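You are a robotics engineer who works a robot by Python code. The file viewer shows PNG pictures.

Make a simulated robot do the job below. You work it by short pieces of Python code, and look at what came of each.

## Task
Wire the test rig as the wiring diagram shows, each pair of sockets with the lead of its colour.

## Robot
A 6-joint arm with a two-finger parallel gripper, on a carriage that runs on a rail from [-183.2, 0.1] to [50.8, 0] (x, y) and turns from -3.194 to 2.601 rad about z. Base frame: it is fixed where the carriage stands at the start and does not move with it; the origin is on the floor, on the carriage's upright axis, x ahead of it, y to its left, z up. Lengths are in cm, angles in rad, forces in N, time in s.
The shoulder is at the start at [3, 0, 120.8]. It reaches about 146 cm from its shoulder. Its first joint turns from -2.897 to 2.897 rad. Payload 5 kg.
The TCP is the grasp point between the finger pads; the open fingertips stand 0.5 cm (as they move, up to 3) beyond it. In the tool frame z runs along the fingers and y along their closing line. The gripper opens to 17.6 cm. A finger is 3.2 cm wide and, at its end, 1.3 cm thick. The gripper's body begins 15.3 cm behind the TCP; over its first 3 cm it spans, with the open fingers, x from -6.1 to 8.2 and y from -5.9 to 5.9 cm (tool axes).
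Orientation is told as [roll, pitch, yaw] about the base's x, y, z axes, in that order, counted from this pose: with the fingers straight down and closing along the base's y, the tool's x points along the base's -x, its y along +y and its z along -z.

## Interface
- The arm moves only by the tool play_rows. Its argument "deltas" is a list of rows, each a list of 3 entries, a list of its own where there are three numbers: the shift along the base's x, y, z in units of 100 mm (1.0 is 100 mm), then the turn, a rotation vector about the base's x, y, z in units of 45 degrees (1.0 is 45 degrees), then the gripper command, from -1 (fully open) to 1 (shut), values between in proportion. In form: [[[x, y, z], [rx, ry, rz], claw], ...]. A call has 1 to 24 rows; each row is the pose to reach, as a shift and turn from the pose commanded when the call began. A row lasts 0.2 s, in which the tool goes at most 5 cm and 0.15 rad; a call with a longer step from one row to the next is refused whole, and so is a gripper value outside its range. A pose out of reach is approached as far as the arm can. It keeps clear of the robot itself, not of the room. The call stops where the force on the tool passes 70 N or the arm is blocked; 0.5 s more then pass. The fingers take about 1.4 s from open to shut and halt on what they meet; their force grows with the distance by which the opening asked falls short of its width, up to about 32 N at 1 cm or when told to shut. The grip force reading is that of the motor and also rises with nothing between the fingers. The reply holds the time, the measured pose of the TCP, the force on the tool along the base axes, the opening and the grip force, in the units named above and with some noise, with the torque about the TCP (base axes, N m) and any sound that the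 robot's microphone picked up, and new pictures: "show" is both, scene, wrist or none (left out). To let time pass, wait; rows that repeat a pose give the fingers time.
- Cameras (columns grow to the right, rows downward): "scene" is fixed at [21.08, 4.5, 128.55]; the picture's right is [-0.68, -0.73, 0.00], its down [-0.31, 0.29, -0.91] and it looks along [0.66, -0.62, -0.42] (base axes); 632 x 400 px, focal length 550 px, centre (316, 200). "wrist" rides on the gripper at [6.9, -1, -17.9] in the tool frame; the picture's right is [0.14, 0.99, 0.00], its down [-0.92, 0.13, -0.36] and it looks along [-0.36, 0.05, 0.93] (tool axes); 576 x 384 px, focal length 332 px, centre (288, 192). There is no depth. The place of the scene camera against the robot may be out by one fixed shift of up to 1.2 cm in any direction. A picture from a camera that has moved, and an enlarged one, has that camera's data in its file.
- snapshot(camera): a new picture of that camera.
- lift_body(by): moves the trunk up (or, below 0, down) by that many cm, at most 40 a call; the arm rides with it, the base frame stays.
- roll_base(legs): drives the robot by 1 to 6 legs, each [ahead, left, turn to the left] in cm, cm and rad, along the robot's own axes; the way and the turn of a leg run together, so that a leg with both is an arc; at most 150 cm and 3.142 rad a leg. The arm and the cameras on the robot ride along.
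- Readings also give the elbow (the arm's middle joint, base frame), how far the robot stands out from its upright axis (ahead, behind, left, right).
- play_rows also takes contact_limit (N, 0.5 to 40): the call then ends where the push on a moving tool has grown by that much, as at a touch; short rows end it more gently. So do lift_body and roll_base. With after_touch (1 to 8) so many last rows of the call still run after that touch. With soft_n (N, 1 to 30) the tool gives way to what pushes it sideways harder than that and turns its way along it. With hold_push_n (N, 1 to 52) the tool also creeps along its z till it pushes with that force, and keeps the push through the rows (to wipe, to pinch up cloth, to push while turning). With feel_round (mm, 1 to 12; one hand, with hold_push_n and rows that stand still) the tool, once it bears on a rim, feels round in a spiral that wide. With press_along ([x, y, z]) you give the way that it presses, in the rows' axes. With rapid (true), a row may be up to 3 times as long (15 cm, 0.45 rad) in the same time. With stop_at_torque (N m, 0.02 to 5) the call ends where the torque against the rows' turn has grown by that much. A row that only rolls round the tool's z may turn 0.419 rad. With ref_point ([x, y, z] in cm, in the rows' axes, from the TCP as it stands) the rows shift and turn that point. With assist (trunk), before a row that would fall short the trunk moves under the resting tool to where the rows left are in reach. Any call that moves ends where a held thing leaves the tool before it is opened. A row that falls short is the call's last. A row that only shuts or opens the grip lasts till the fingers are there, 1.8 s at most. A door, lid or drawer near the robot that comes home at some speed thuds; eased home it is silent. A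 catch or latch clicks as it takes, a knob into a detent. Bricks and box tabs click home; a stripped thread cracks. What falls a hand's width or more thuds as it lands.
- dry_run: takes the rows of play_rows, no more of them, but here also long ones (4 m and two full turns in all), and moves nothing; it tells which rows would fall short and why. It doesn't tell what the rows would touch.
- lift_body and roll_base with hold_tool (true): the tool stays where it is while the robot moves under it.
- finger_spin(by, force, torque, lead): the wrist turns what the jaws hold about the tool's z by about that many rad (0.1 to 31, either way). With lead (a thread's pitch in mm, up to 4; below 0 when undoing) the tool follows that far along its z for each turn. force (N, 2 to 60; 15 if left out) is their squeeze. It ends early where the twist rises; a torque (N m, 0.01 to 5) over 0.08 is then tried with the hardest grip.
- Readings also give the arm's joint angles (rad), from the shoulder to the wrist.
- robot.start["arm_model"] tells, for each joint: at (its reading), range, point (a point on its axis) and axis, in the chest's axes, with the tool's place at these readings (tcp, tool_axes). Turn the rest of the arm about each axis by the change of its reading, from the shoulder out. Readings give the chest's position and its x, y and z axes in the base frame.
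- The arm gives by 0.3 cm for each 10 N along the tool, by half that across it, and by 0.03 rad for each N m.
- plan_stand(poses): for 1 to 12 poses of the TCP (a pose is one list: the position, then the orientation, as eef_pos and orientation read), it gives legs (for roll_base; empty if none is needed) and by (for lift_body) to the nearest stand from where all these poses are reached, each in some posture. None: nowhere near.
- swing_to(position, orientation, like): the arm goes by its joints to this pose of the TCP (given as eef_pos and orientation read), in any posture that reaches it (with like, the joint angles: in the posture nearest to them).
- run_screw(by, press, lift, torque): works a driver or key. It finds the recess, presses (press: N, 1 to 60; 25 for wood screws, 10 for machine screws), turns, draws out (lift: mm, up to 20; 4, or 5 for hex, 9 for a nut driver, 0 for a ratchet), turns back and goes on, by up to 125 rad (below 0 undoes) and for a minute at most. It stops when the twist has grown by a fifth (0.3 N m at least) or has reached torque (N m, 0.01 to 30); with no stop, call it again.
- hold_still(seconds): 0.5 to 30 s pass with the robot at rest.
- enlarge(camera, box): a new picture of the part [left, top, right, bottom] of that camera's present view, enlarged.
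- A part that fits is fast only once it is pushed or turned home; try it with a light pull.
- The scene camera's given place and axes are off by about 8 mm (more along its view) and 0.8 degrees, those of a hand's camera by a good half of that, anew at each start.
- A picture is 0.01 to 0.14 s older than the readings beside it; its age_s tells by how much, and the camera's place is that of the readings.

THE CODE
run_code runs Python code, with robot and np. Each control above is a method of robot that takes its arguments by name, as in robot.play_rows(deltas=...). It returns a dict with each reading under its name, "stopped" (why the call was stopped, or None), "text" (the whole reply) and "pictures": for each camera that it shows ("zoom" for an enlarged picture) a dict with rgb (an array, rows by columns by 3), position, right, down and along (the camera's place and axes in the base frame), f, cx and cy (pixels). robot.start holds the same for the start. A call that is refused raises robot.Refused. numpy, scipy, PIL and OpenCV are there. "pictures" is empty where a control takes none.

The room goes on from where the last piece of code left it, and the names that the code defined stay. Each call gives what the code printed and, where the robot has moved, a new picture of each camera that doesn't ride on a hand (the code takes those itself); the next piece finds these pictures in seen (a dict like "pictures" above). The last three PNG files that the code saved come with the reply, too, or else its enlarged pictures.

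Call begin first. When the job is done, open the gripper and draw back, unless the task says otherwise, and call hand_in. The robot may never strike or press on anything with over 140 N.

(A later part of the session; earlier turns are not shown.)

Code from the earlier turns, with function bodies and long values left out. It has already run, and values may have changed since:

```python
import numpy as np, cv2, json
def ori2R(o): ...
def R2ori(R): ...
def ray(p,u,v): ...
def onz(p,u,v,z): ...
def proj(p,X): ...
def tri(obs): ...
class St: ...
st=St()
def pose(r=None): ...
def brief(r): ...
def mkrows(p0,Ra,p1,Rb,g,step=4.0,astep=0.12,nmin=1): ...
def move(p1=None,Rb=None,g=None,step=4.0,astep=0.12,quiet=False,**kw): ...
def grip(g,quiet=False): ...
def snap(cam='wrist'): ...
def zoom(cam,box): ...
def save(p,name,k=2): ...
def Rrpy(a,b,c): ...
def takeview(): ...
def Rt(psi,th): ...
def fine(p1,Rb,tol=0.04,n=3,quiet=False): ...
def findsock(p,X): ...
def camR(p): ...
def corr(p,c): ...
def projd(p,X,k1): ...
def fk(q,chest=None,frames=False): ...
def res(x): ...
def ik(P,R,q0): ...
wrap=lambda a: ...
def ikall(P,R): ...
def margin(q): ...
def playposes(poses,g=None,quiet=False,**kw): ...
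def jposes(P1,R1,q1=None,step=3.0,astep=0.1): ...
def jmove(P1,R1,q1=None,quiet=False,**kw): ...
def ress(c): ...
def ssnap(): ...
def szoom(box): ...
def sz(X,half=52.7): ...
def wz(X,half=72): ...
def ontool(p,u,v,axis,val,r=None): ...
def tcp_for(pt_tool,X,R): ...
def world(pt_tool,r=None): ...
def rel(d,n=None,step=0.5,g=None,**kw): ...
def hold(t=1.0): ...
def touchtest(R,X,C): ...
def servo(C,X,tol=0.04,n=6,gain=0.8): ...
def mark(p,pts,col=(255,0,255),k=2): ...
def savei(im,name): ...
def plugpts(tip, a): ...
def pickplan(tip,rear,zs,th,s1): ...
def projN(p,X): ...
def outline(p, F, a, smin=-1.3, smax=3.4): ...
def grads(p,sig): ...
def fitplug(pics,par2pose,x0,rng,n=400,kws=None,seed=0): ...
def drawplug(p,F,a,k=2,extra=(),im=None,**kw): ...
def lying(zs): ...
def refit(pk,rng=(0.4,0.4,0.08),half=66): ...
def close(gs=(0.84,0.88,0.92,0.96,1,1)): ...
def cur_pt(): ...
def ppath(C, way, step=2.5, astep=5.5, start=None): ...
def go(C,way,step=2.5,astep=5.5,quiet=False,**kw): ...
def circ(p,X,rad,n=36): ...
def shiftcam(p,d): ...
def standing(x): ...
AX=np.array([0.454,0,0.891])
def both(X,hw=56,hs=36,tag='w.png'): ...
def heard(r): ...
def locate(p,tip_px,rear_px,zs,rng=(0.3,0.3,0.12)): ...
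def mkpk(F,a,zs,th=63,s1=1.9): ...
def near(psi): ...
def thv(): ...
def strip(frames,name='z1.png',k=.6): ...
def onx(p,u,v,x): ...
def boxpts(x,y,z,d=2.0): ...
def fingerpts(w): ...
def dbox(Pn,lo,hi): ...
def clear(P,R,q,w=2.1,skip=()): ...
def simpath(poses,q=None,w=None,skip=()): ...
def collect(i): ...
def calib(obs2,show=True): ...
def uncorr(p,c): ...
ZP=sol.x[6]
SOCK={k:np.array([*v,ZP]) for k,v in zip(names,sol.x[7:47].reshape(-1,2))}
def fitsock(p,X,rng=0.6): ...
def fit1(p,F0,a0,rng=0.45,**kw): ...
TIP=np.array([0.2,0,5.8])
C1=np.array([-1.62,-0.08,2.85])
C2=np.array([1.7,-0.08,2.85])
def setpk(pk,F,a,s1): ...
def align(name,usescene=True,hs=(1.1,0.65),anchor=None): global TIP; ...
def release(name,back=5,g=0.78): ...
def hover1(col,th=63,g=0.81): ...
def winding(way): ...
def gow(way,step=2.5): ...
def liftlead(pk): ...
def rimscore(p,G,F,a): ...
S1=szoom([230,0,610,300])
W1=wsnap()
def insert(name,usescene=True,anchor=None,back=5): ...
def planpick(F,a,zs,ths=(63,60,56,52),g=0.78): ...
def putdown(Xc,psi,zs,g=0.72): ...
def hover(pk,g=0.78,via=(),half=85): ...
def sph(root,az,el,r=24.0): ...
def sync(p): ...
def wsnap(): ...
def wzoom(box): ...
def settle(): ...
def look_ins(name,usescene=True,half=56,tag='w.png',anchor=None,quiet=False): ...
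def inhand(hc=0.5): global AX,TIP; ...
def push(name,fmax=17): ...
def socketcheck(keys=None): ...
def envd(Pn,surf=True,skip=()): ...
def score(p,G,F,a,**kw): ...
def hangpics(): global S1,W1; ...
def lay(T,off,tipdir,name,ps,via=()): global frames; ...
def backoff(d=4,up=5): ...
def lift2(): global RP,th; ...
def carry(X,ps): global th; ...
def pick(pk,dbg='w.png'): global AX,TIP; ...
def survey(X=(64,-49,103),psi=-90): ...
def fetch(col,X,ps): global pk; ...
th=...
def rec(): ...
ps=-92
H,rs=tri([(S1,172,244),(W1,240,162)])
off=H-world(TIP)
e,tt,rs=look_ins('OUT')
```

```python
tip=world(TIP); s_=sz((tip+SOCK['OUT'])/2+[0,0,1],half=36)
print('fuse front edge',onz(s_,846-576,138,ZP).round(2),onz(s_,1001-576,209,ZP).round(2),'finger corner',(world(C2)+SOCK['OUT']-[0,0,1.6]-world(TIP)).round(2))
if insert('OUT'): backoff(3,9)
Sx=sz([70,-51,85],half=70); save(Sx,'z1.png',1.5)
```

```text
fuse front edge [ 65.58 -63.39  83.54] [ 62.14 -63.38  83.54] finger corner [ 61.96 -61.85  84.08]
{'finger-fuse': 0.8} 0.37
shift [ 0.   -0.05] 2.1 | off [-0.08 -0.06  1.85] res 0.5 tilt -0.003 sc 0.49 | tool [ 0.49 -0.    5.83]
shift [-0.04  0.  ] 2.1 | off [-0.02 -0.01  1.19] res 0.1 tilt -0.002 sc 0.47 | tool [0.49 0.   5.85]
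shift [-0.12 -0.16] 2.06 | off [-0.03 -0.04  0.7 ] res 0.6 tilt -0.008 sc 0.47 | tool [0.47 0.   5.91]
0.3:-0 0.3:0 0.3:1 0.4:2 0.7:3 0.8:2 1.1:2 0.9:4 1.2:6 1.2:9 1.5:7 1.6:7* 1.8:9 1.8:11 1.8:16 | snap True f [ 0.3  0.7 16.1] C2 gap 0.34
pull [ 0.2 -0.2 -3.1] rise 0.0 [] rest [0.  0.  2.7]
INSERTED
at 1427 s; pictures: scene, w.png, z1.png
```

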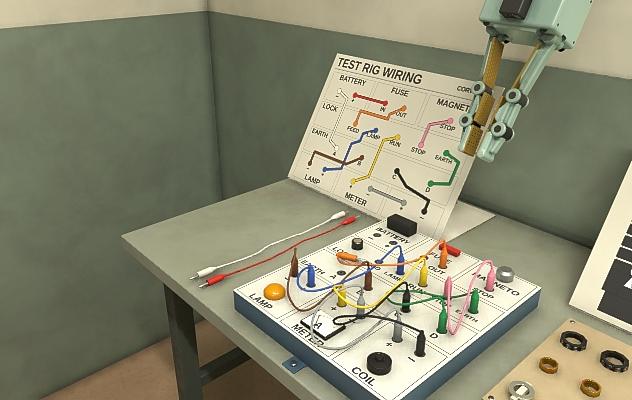

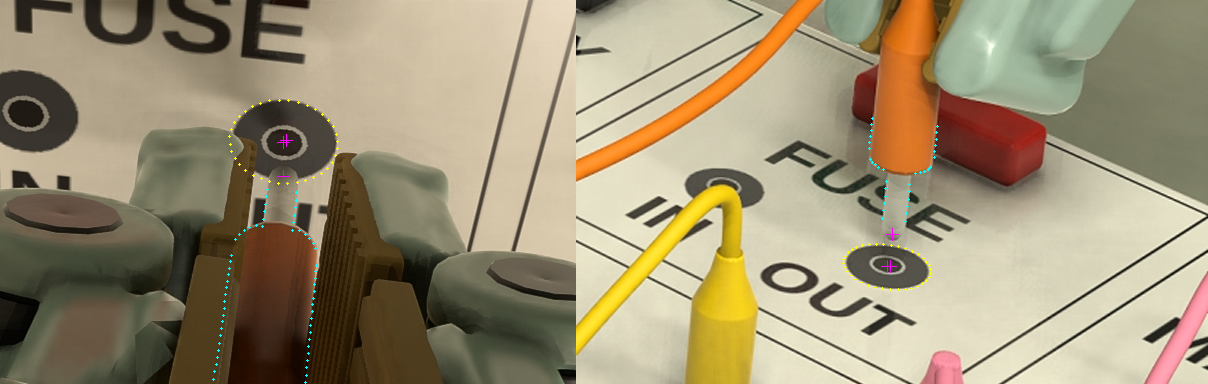

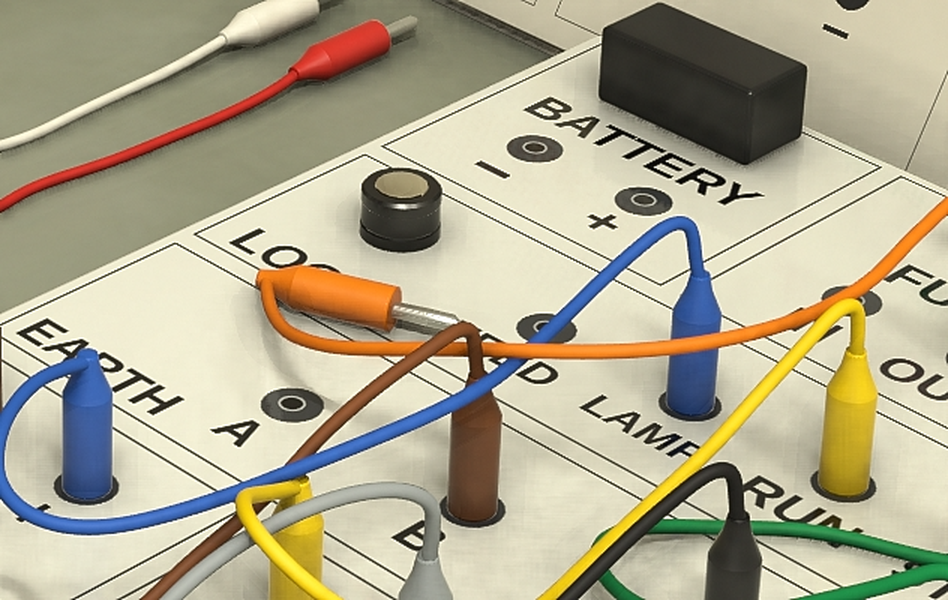

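```python
F,a=locate(Sx,(462/1.5,322/1.5),(258/1.5,279/1.5),ZP,rng=(0.3,0.3,0.08))
pk=planpick(F,a,ZP,ths=(63,61))
def hover2(pk,g=0.78):
    st.grip=g
    gow([(pk['X']+[-2,0,17],-120,10),(pk['X']+[0,0,11],pk['psi'],45),(pk['X']+[0,0,5.5],pk['psi'],57),(pk['X']+[0,0,2.4],pk['psi'],pk['th'])])
    F,a,im=refit(pk,half=85); setpk(pk,F,a,pk['s1']); savei(np.hstack([im,sz(F,half=50)['rgb'][:384]]),'w.png')
if pk: hover2(pk)
```

```text
len 5.01 F [ 71.99 -50.43  84.09] yaw -156.8 score 0.48
63 {'ok': True, 'margin': 0.16, 'jump': 0.0, 'min6': 1.85, 'q': array([ 0.36,  1.45,  0.  ,  0.73, -0.69,  1.85, -0.63]), 'near': {'body-LAMP-': 3.4, 'finger-lock': 0.8}}
at [ 74.05 -49.6   85.89] [-156.8   62.9] [0.356, 1.414, 0.0, 0.752, -0.695, 1.852, -0.635] {}
refit shift [ 0.19 -0.03  0.  ] yaw -154.5 score 0.45
at 1433 s; pictures: scene, w.png
```

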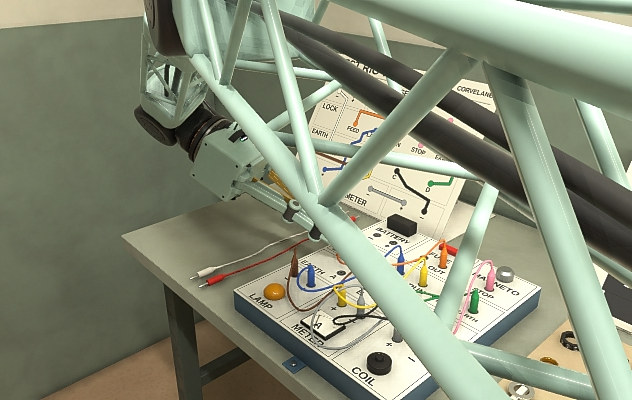

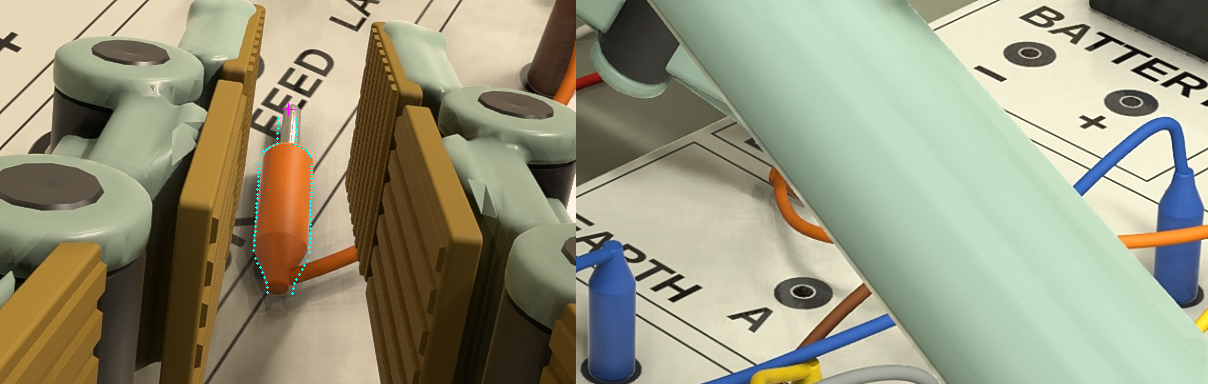

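```python
ok=pick(pk); print(ok)
if ok: lift2(); save(sz(world(TIP),half=50),'z1.png',1)
```

```text
refit shift [-0.23 -0.08  0.  ] yaw -154.5 score 0.45
err before descent [-0.13 -0.13 -1.49]
refit shift [0.14 0.07 0.  ] yaw -155.3 score 0.44
touch True [ 0.1 -0.4  1.8] err [ 0.08 -0.02 -0.23]
refit shift [-0.02  0.13  0.  ] yaw -158.3 score 0.46
after trim [ 0.04 -0.06 -0.15]
pos [75.42, -48.83, 86.52] ori [-0.004, 1.099, 0.402] F [0.2, -0.4, 0.1] T [-0.01, 0.01, -0.01] w 0.99 gf 31.6 stop None [-0.34 -0.04 -0.04]
True
inhand s1 1.64 y -0.01 yaw 0.03 score 1.07 TIP [0.3  0.03 5.5 ]
at 1444 s; pictures: scene, w.png, z2.png, z1.png
```

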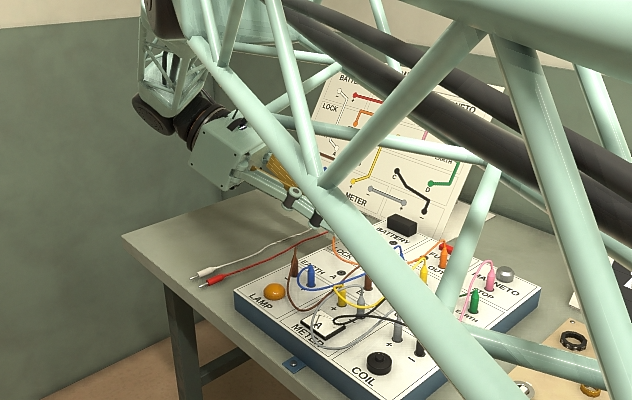

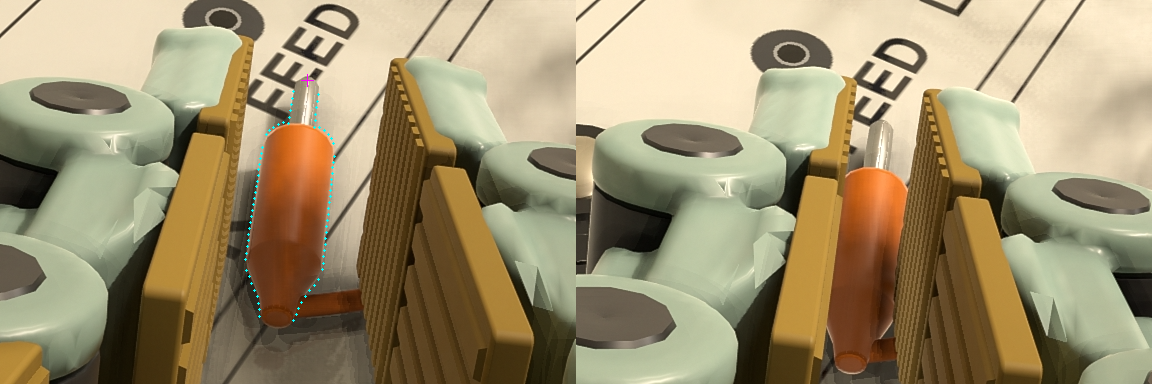

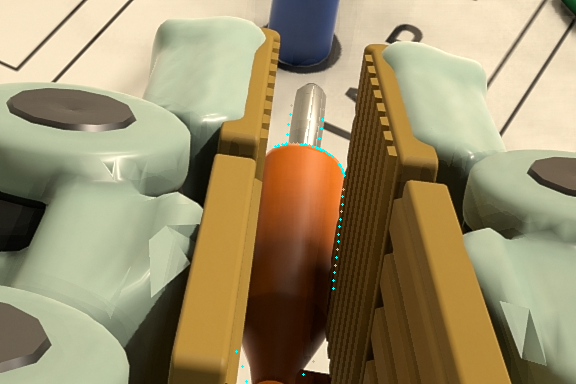

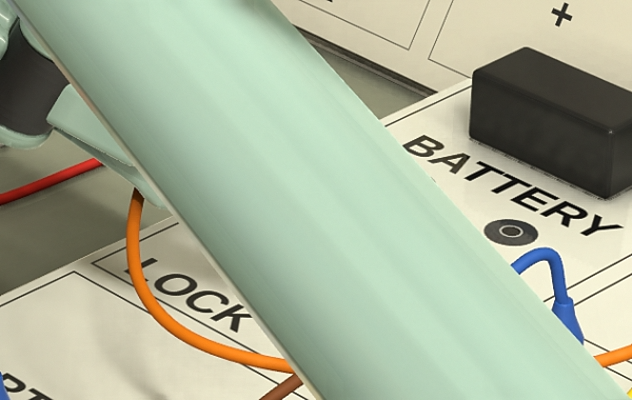

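```python
savei(inhand(0.3),'z2.png'); RP=TIP-AX*5.1
frames=[]; X=SOCK['FEED']; ps=-92
def rec(): frames.append(szoom([250,110,570,380])['rgb'])
for way in([([73,-50,96],-150,45),([67,-52,108],-125,20)],[([58,-43,102],-110,0),([59,-40,100],-100,th)],[([66,-44,99],ps,th)],[(X+[0,0,13],ps,th),(X+[0,0,7.1],ps,th)]):
    go(RP,way,step=1.5,astep=4,quiet=True); rec()
strip(frames,k=.7)
e,tt,rs=look_ins('FEED')
```

```text
inhand s1 1.85 y 0.01 yaw 0.03 score 1.12 TIP [0.22 0.06 5.78]
shift [ 0.02 -0.01] 1.9 | off [-0.06 -0.05  2.  ] res 0.2 tilt 0.006 sc 0.45 | tool [0.21 0.06 5.8 ]
at 1459 s; pictures: scene, z2.png, z1.png, w.png
```

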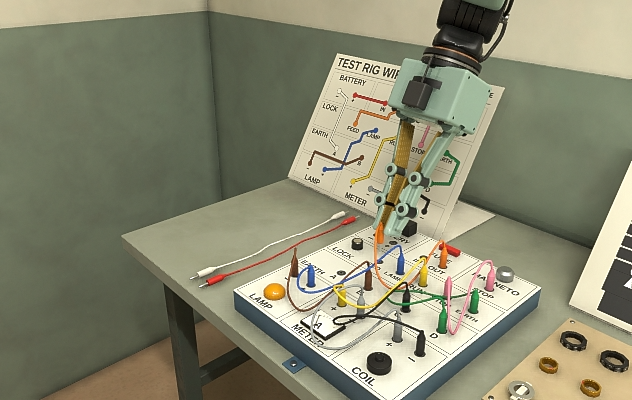

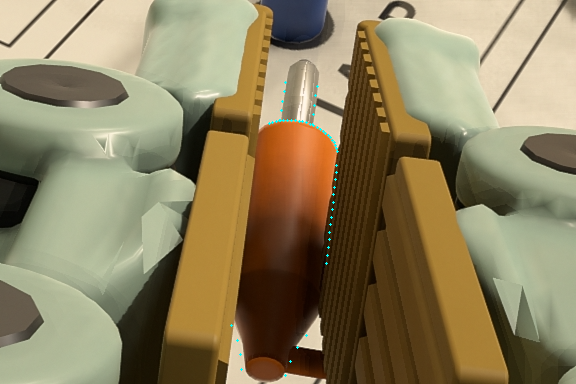

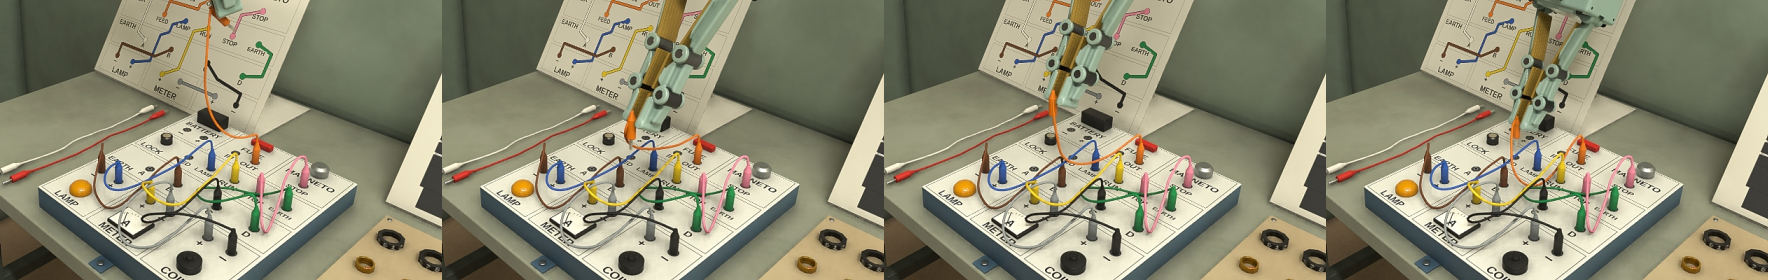

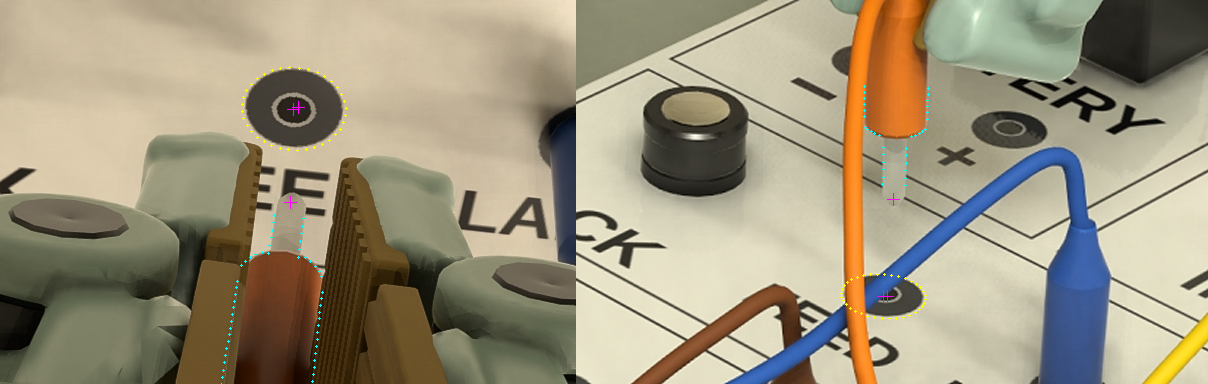

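```python
if insert('FEED'):
    backoff(3,9); go(C1,[([70,-54,104],-90,5)],quiet=True); survey((72,-55,103))
```

```text
{'finger-LLAMP': 0.8} 0.45
shift [ 0.02 -0.02] 1.9 | off [-0.06 -0.06  2.  ] res 0.2 tilt 0.005 sc 0.45 | tool [0.21 0.06 5.81]
shift [-0.12 -0.04] 1.92 | off [-0.08 -0.04  1.12] res 0.1 tilt 0.02 sc 0.46 | tool [0.22 0.06 5.79]
shift [-0.09 -0.05] 1.85 | off [-0.08 -0.02  0.61] res 0.3 tilt 0.013 sc 0.46 | tool [0.22 0.06 5.77]
-0.0:0 0.2:0 0.3:0 0.5:2 0.6:3 0.6:2 0.8:2 0.9:3 1.1:6 1.1:7 1.2:9 1.5:7* 1.7:8 1.7:12 1.7:13 | snap True f [-2.1  0.1 13.3] C2 gap 0.23
pull [-0.1  0.4 -2.7] rise 0.0 [] rest [0.3 0.2 2.7]
INSERTED
at [ 71.84 -55.12 102.93] [-90.   15.1] [0.6, 0.712, 0.0, 1.606, -0.344, 0.703, -1.923] {}
at 1499 s; pictures: scene, w.png, z1.png
```

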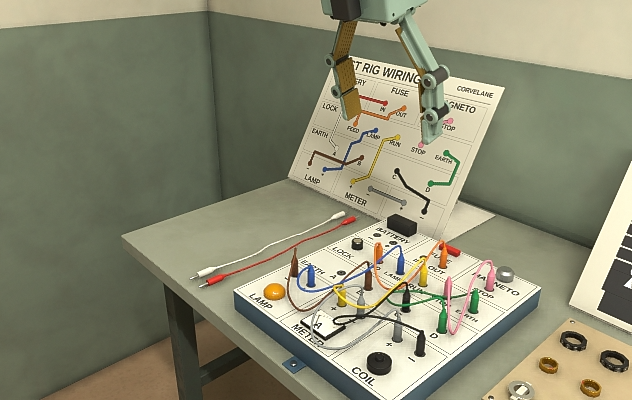

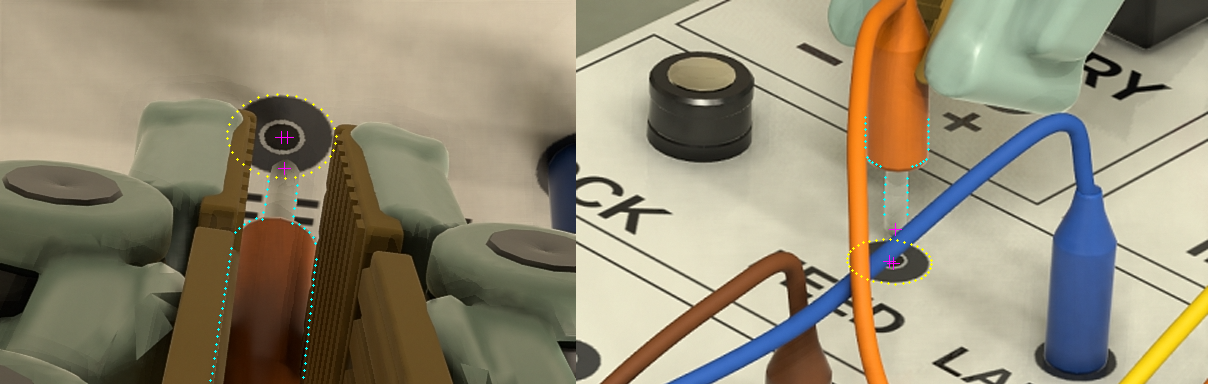

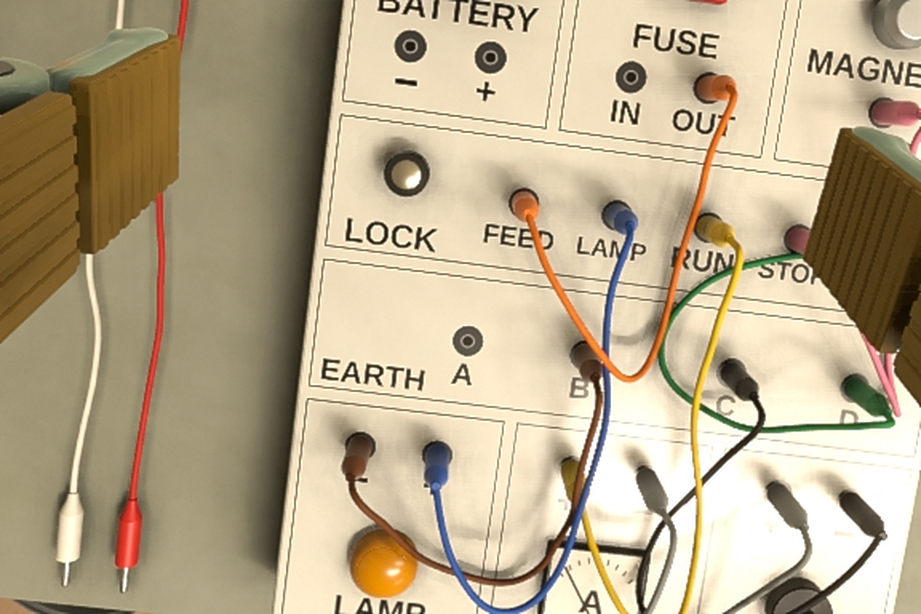

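```python
ps=-178; fetch('white',[68,-52],ps)
```

```text
at [ 89.38 -63.72  82.11] [-90.  63.] [0.356, 1.243, 0.0, 1.335, -1.597, 0.986, -0.641] {}
refit shift [0.01 0.23 0.  ] yaw -89.9 score 0.47
[ 0.2467  0.2099 -2.2187] 1.67
refit shift [-0.    0.11  0.  ] yaw -89.8 score 0.46
err before descent [-0.05  0.12 -1.23]
refit shift [ 0.04 -0.16  0.  ] yaw -89.9 score 0.47
touch True [-0.1 -0.2  1.2] err [-0.04  0.    0.05]
pos [89.57, -61.44, 82.66] ori [-0.005, 1.097, 1.566] F [-0.6, -0.5, -0.8] T [0.01, -0.02, 0.01] w 1.0 gf 31.0 stop None [0.01 0.09 0.27]
picked True
at [ 87.5  -41.38 114.8 ] [-89.9  62.6] [0.117, 0.782, 0.0, 1.593, -1.3, 1.154, -0.853] w 1.0 F [-0.25, 0.47, -0.17]
inhand s1 2.06 y -0.03 yaw 0.01 score 0.69 TIP [ 0.5  -0.02  5.88]
at [ 68.13 -51.96 114.95] [-177.8  -27.2] [0.834, 0.45, 0.0, 1.831, 0.627, 0.637, -1.344] w 1.0 F [-0.31, 0.42, -0.4]
at 1534 s; pictures: scene, w.png, z2.png, z1.png
```

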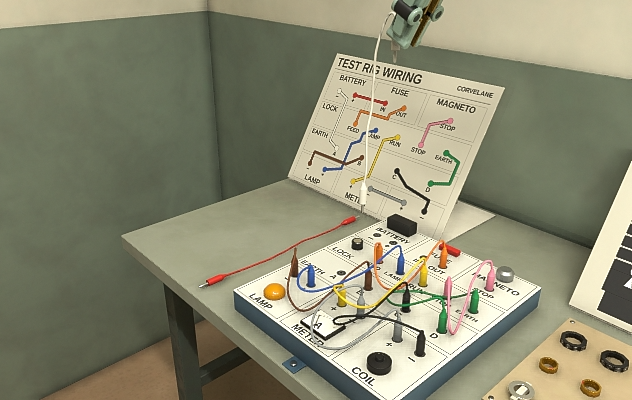

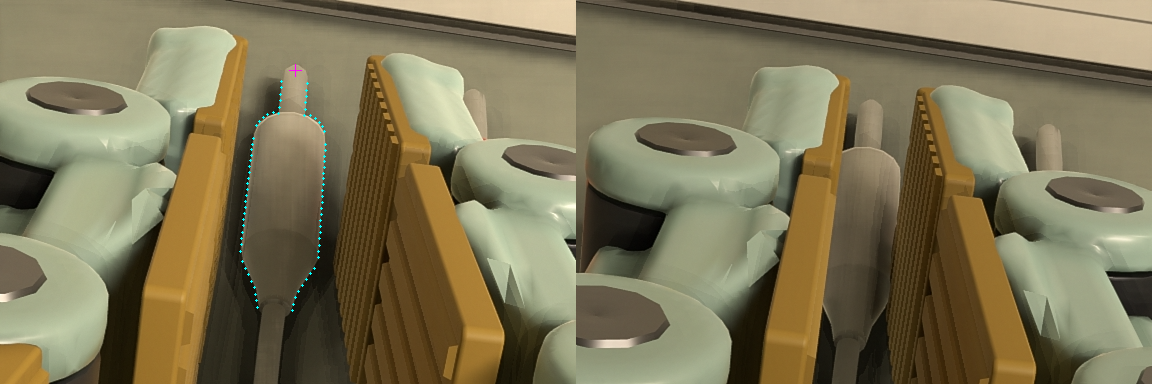

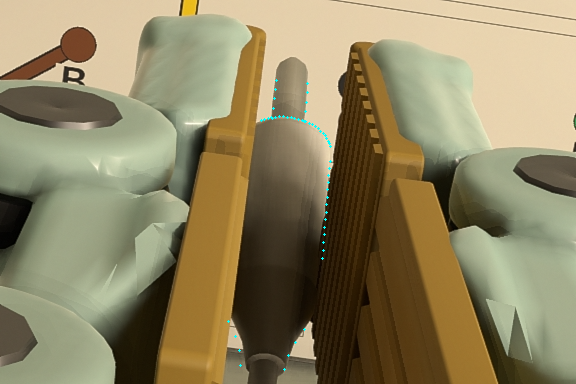

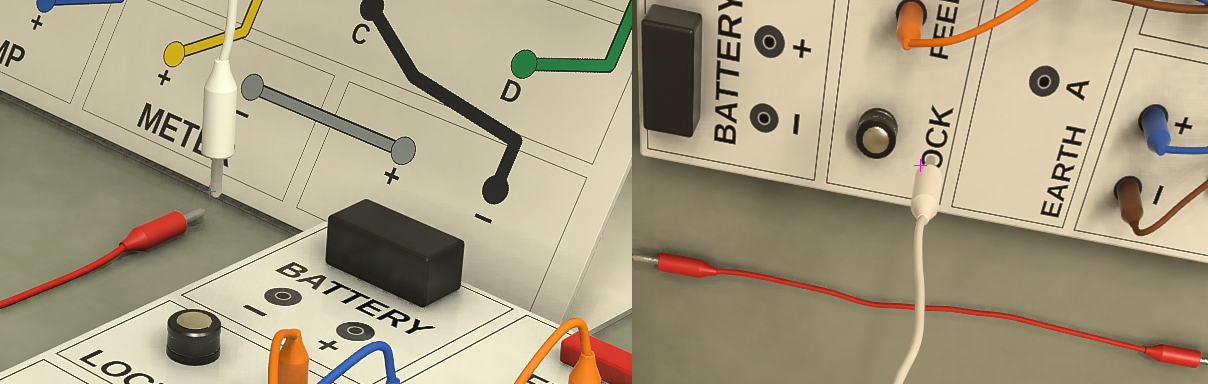

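```python
H,rs=tri([(S1,216,197),(W1,299,156)]); off=H-world(TIP); print(H,rs,off)
print('battery edge',onz(S1,328,268,ZP).round(2),onz(S1,427,306,ZP).round(2))
def rec(): frames.append(szoom([240,140,520,360])['rgb'])
lay([71.3,-49.6,ZP],off,28,'BAT-',ps)
e,tt,rs=look_ins('BAT-')
```

```text
[ 72.0411 -51.4201  91.8025] [array([-0.9, -0.5]), array([-0.2, -0.8])] [  3.7719   0.5693 -23.2733]
battery edge [ 75.89 -62.46  83.54] [ 71.38 -62.93  83.54]
shift [-0.15 -0.04] 2.21 | off [-0.05 -0.1   2.13] res 0.2 tilt -0.002 sc 0.37 | tool [ 0.49 -0.02  5.9 ]
at 1546 s; pictures: scene, z1.png, w.png
```

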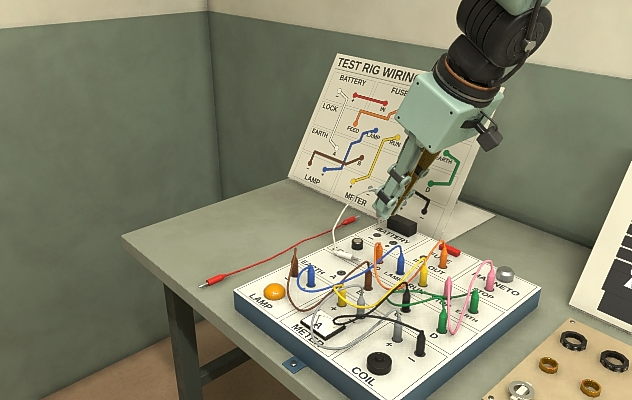

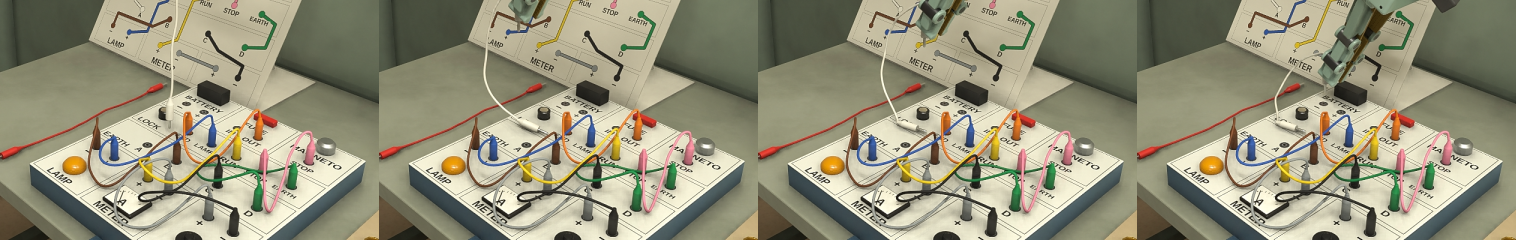

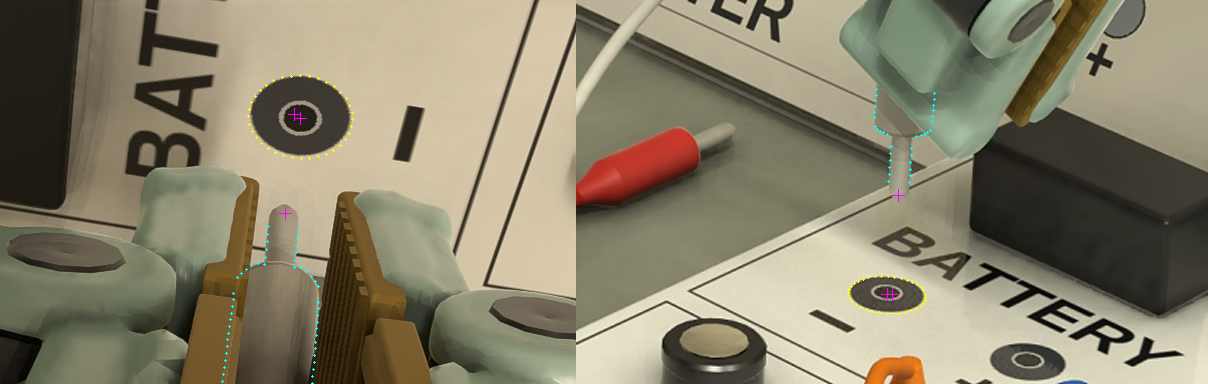

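```python
tip=world(TIP); s_=sz((tip+SOCK['BAT-'])/2+[0,0,1],half=36)
b0=onz(s_,1163-576,315,ZP); o,d=ray(s_,1166-576,222); t=np.linalg.norm((b0-o)[:2])/np.linalg.norm(d[:2]); print('battery corner',b0.round(2),'top',(o+d*t).round(2),SOCK['BAT-'])
if insert('BAT-'): backoff(2,9)
Sx=sz([74,-52,85],half=60); save(Sx,'z1.png',1.5)
```

```text
battery corner [ 71.37 -62.81  83.54] top [ 71.45 -62.75  85.58] [ 75.5133 -59.4249  83.5373]
{'finger-bat': 0.5} 0.85
shift [-0.15 -0.04] 2.25 | off [-0.06 -0.1   2.13] res 0.1 tilt 0.003 sc 0.37 | tool [ 0.49 -0.02  5.89]
shift [-0.05  0.02] 2.14 | off [ 0.06 -0.09  1.11] res 1.0 tilt 0.013 sc 0.34 | tool [ 0.5  -0.02  5.85]
shift [-0.08  0.02] 2.14 | off [-0.03 -0.02  0.67] res 0.3 tilt 0.014 sc 0.34 | tool [ 0.51 -0.02  5.84]
0.1:-0 0.2:-0 0.3:0 0.5:1 0.6:3 0.8:1 0.7:2 0.9:3 1.1:4 1.1:5 1.2:7 1.4:6 1.5:6* 1.7:7 1.7:12 1.7:13 | snap True f [ 0.5 -0.8 13.4] C2 gap 0.41
pull [ 0.1 -1.  -2.2] rise 0.13 [] rest [-0.1  0.5  4.2]
INSERTED
at 1584 s; pictures: scene, w.png, z1.png
```

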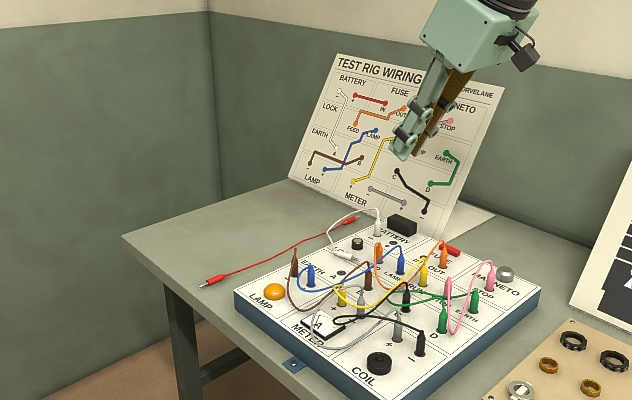

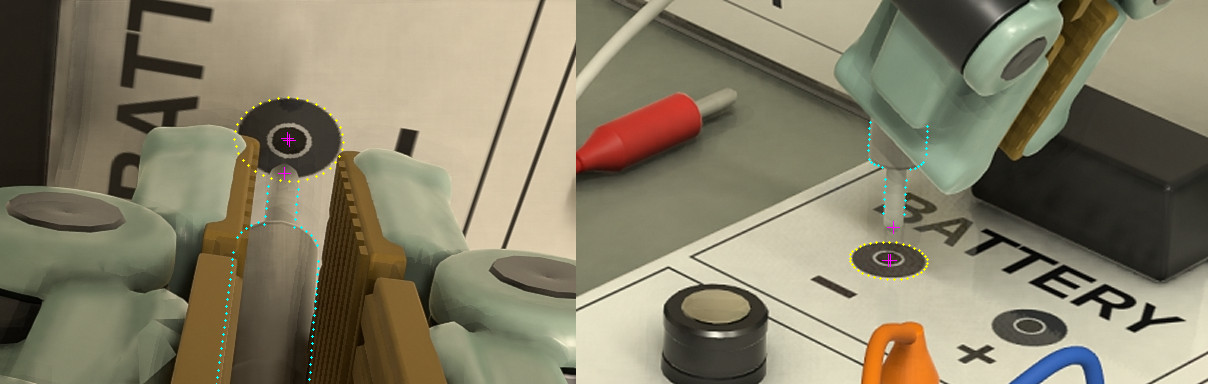

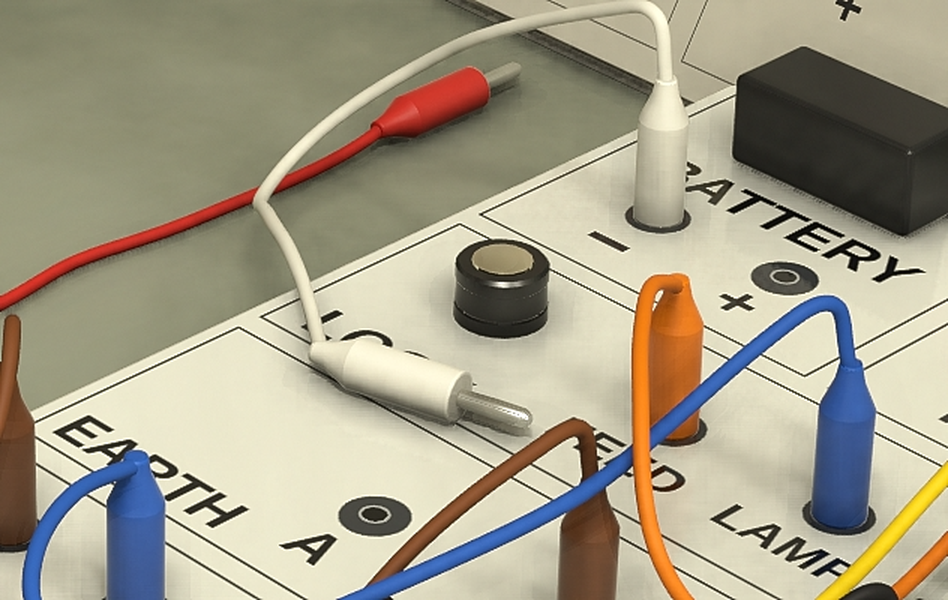

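```python
F,a=locate(Sx,(533/1.5,418/1.5),(312/1.5,352/1.5),ZP,rng=(0.2,0.2,0.06))
pk=planpick(F,a,ZP,ths=(63,61,59))
if pk: hover2(pk)
```

```text
len 4.98 F [ 72.55 -50.1   84.09] yaw -162.7 score 0.4
63 {'ok': False, 'margin': 0.01, 'jump': 0.0, 'min6': 2.0, 'q': array([ 0.38,  1.54,  0.  ,  0.5 , -0.66,  2.  , -0.66]), 'near': {'finger-lock': 1.0}}
61 {'ok': True, 'margin': 0.06, 'jump': 0.0, 'min6': 1.95, 'q': array([ 0.38,  1.5 ,  0.  ,  0.56, -0.63,  1.95, -0.64]), 'near': {'finger-lock': 1.0}}
at [ 74.61 -49.74  85.86] [-162.7   60.6] [0.38, 1.461, 0.0, 0.604, -0.632, 1.941, -0.635] {}
refit shift [ 0.13 -0.07  0.  ] yaw -164.8 score 0.41
at 1592 s; pictures: scene, w.png
```

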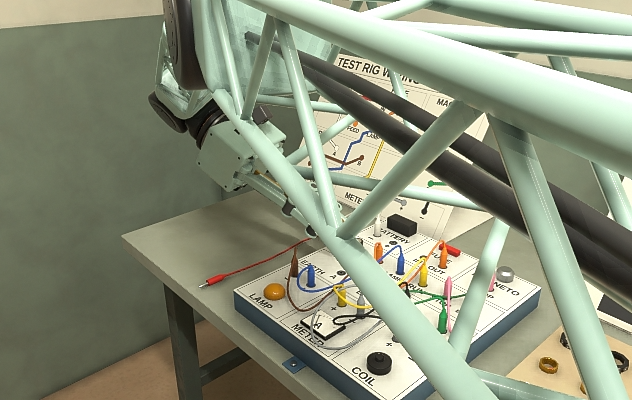

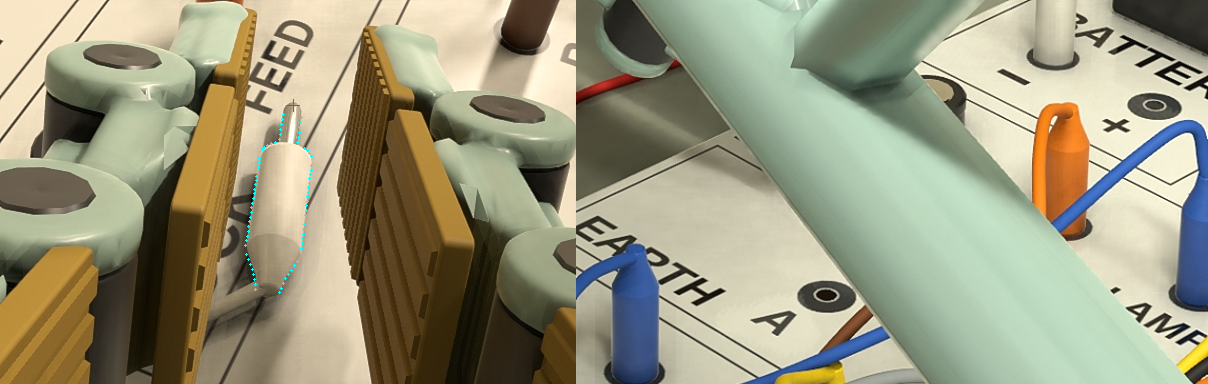

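```python
st.rng=0.25
ok=pick(pk); print(ok); frames=[]
def rec(): frames.append(szoom([230,110,550,380])['rgb'])
if ok:
    ps,t0=cur_pt(); go(C1,[(world(C1)+[0,0,2],ps,t0),(world(C1)+[0,0,5],ps,t0-5)],step=0.7,quiet=True)
    savei(inhand(),'z2.png'); RP=TIP-AX*5.1; th=thv()
    X=SOCK['A']; ps=-100
    for way in([([77,-47,97],-145,35),([76,-43,101],-120,0)],[([74,-38,99],-100,th)],[(X+[0,0,14],ps,th),(X+[0,0,7.1],ps,th)]):
        go(RP,way,step=1.5,astep=4,quiet=True); rec()
    strip(frames,k=.8)
    e,tt,rs=look_ins('A')
```

```text
refit shift [-0.04 -0.05  0.  ] yaw -164.7 score 0.42
err before descent [-0.08 -0.02 -1.44]
refit shift [0.05 0.1  0.  ] yaw -164.8 score 0.4
touch True [-0.1  0.6  0.4] err [ 0.07  0.02 -0.01]
pos [76.11, -49.02, 86.34] ori [0.01, 1.061, 0.309] F [-0.2, 0.4, 0.1] T [0.01, 0.02, 0.01] w 1.03 gf 31.2 stop None [-0.24 -0.21  0.05]
True
inhand s1 2.02 y -0.01 yaw 0.03 score 0.74 TIP [0.6  0.04 5.76]
shift [-0.2  -0.36] 2.26 | off [-0.19 -0.21  1.97] res 0.9 tilt 0.032 sc 0.37 | tool [0.58 0.04 5.85]
at 1615 s; pictures: scene, z2.png, z1.png, w.png
```

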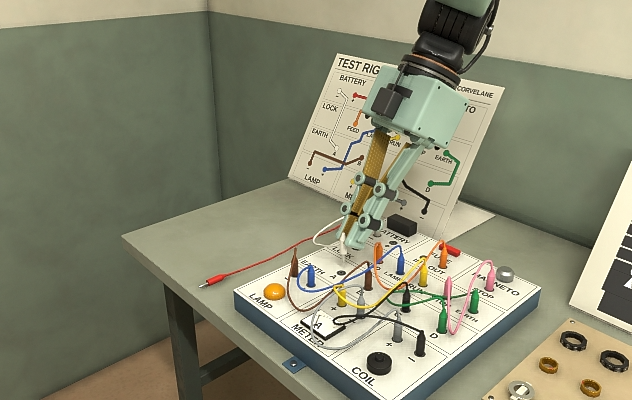

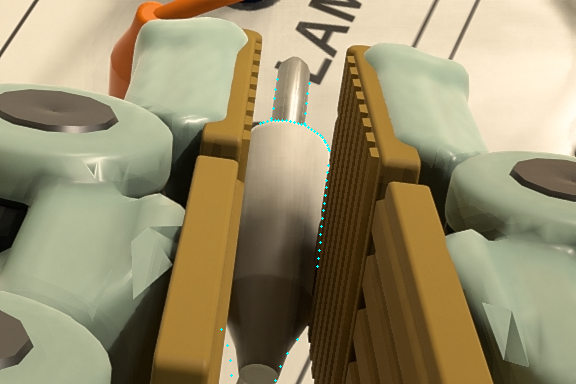

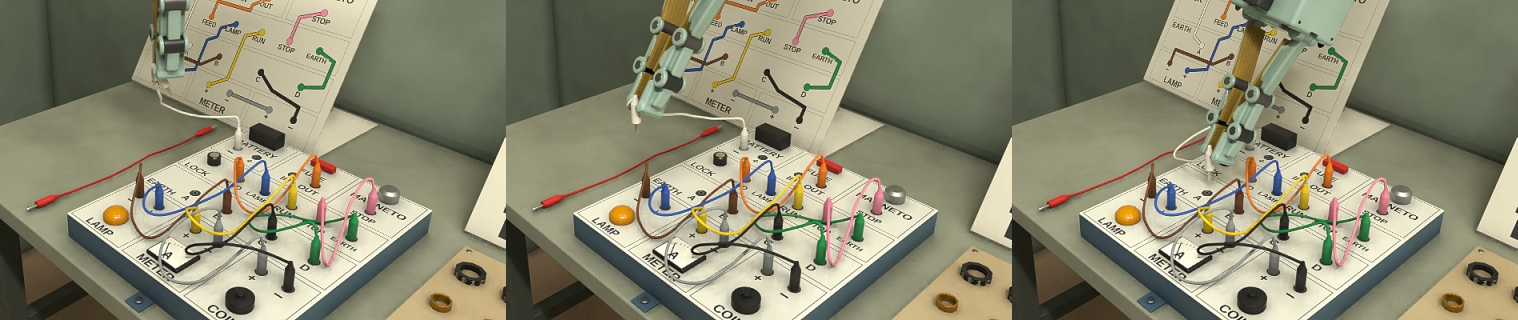

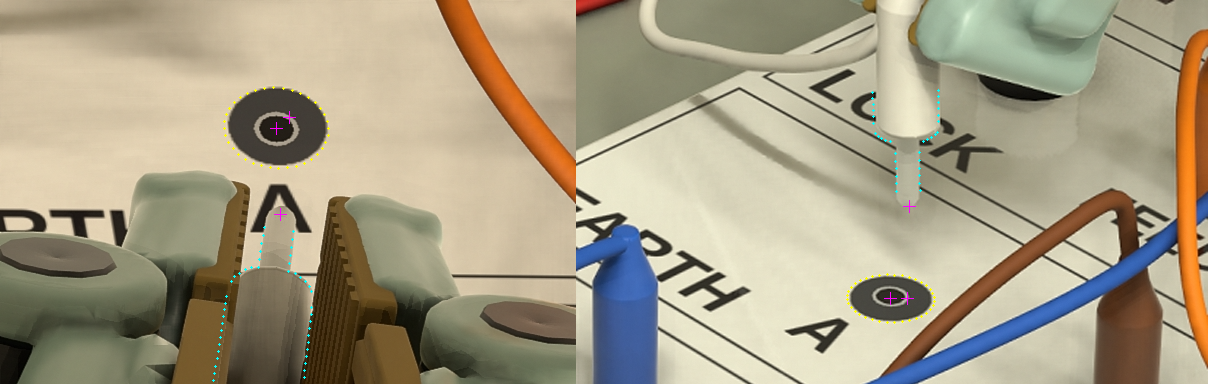

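```python
if insert('A',usescene=False):
    backoff(3,9); go(C1,[([74,-54,104],-90,5)],quiet=True); survey((76,-55,103))
```

```text
{} 0.51
shift [-0.2  -0.36] 2.33 | off [-0.2  -0.27  2.03] res 0.0 tilt 0 sc 0 | tool [0.6  0.04 5.76]
shift [-0.09  0.06] 2.14 | off [-0.03  0.08  0.97] res 0.0 tilt 0 sc 0 | tool [0.6  0.04 5.76]
shift [-0.09 -0.06] 2.28 | off [-0.04 -0.05  0.75] res 0.0 tilt 0 sc 0 | tool [0.6  0.04 5.76]
0.1:-0 0.3:0 0.4:1 0.6:2 0.6:3 0.8:2 1.0:2 1.0:3 1.1:6 1.1:7 1.3:9 1.5:7 1.6:7* 1.7:10 1.7:15 | snap True f [-0.   2.2 14.7] C2 gap 0.29
pull [-2.   1.3 -2.1] rise 0.0 [] rest [-1.   0.9  4.8]
INSERTED
at [ 76.09 -55.24 103.11] [-90.   14.9] [0.574, 0.756, 0.0, 1.506, -0.319, 0.761, -1.93] {}
at 1655 s; pictures: scene, w.png, z1.png
```

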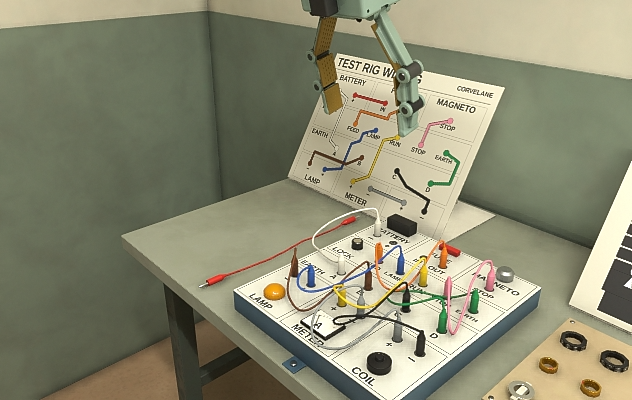

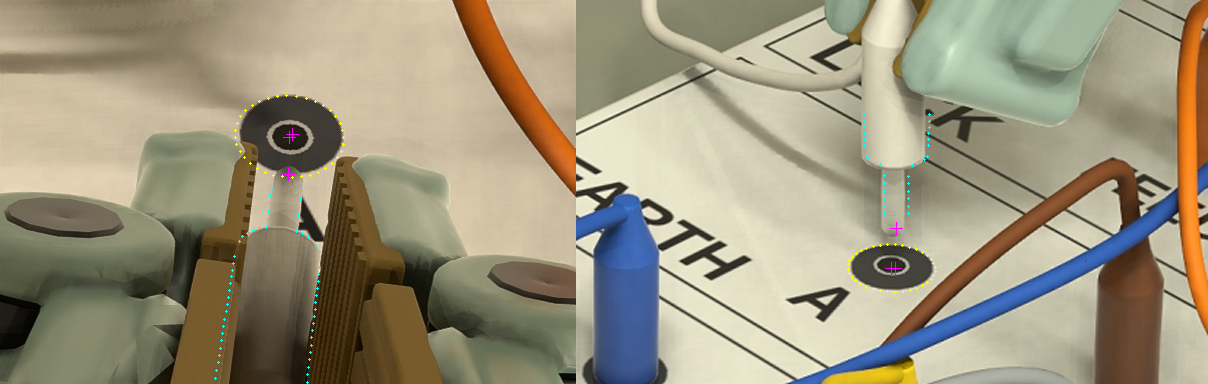

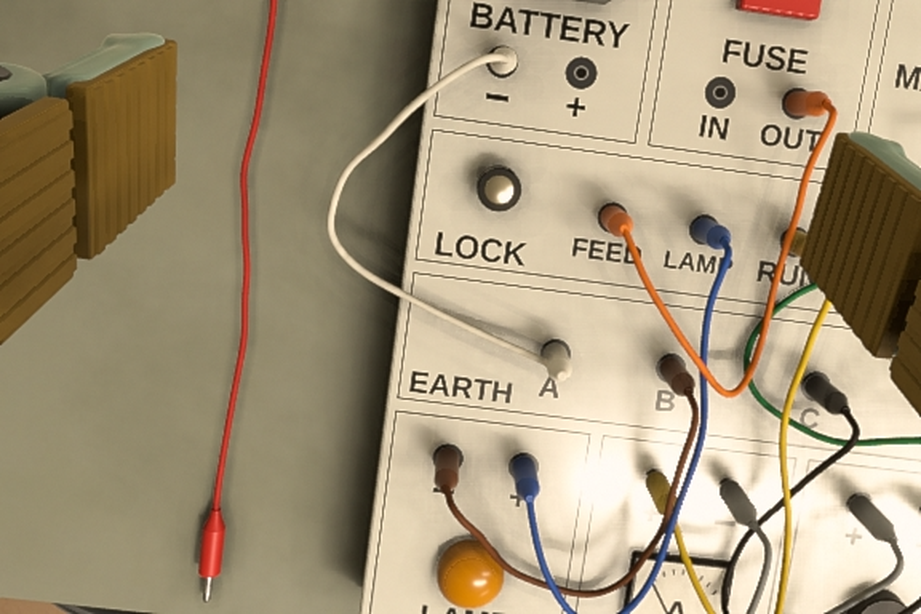

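```python
st.rng=0.28
pk=hover1('red'); pk['s1']=2.0
hover(pk,g=0.79,via=[([89,-56,100],pk['psi'],45),(pk['X']+[2,2,10],pk['psi'],60)])
ok=pick(pk); print('picked',ok)
if ok:
    X=world(C1);ps,t0=cur_pt()
    go(C1,[(X+[0,0.5,3],ps,t0)],step=0.7,quiet=True)
    go(C1,[(X+[2,7,14],ps,t0),(X+[2,17,26],ps,t0),(X+[1,22,35],ps,t0)],step=2)
    savei(inhand(),'z2.png'); th=thv(); ps=-178
    go(TIP,[([86,-48,117],-100,25),([83,-57,111],ps,th)],step=2,astep=4);hold(3); hangpics()
```

```text
at [ 86.58 -63.74  82.1 ] [-89.6  63. ] [0.368, 1.218, 0.0, 1.415, -1.648, 0.983, -0.583] {'finger-bat': 0.9, 'finger-BAT-': 1.0}
refit shift [-0.01  0.22  0.  ] yaw -89.9 score 0.48
[ 0.0969  0.3607 -2.1918] 1.8
refit shift [-0.05 -0.11  0.  ] yaw -90.1 score 0.48
err before descent [ 0.02 -0.09 -1.41]
refit shift [0.19 0.26 0.  ] yaw -90.0 score 0.46
touch True [0.1 0.  0.6] err [0.01 0.12 0.12]
pos [86.46, -61.67, 82.75] ori [0.01, 1.101, 1.588] F [-0.6, -0.4, 0.6] T [-0.01, 0.03, -0.01] w 0.99 gf 31.0 stop None [-0.19  0.36  0.13]
picked True
at [ 87.58 -41.33 114.78] [-89.4  63. ] [0.115, 0.784, 0.0, 1.597, -1.316, 1.154, -0.845] w 0.99 F [0.24, 0.03, -0.29]
inhand s1 1.92 y -0.03 yaw 0.02 score 1.16 TIP [0.42 0.   5.77]
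at [ 83.05 -56.92 110.82] [-178.1  -26.9] [0.744, 0.67, 0.0, 1.504, 0.527, 0.696, -1.14] w 0.99 F [0.14, -0.42, -0.33]
at 1689 s; pictures: scene, w.png, z2.png, z1.png
```

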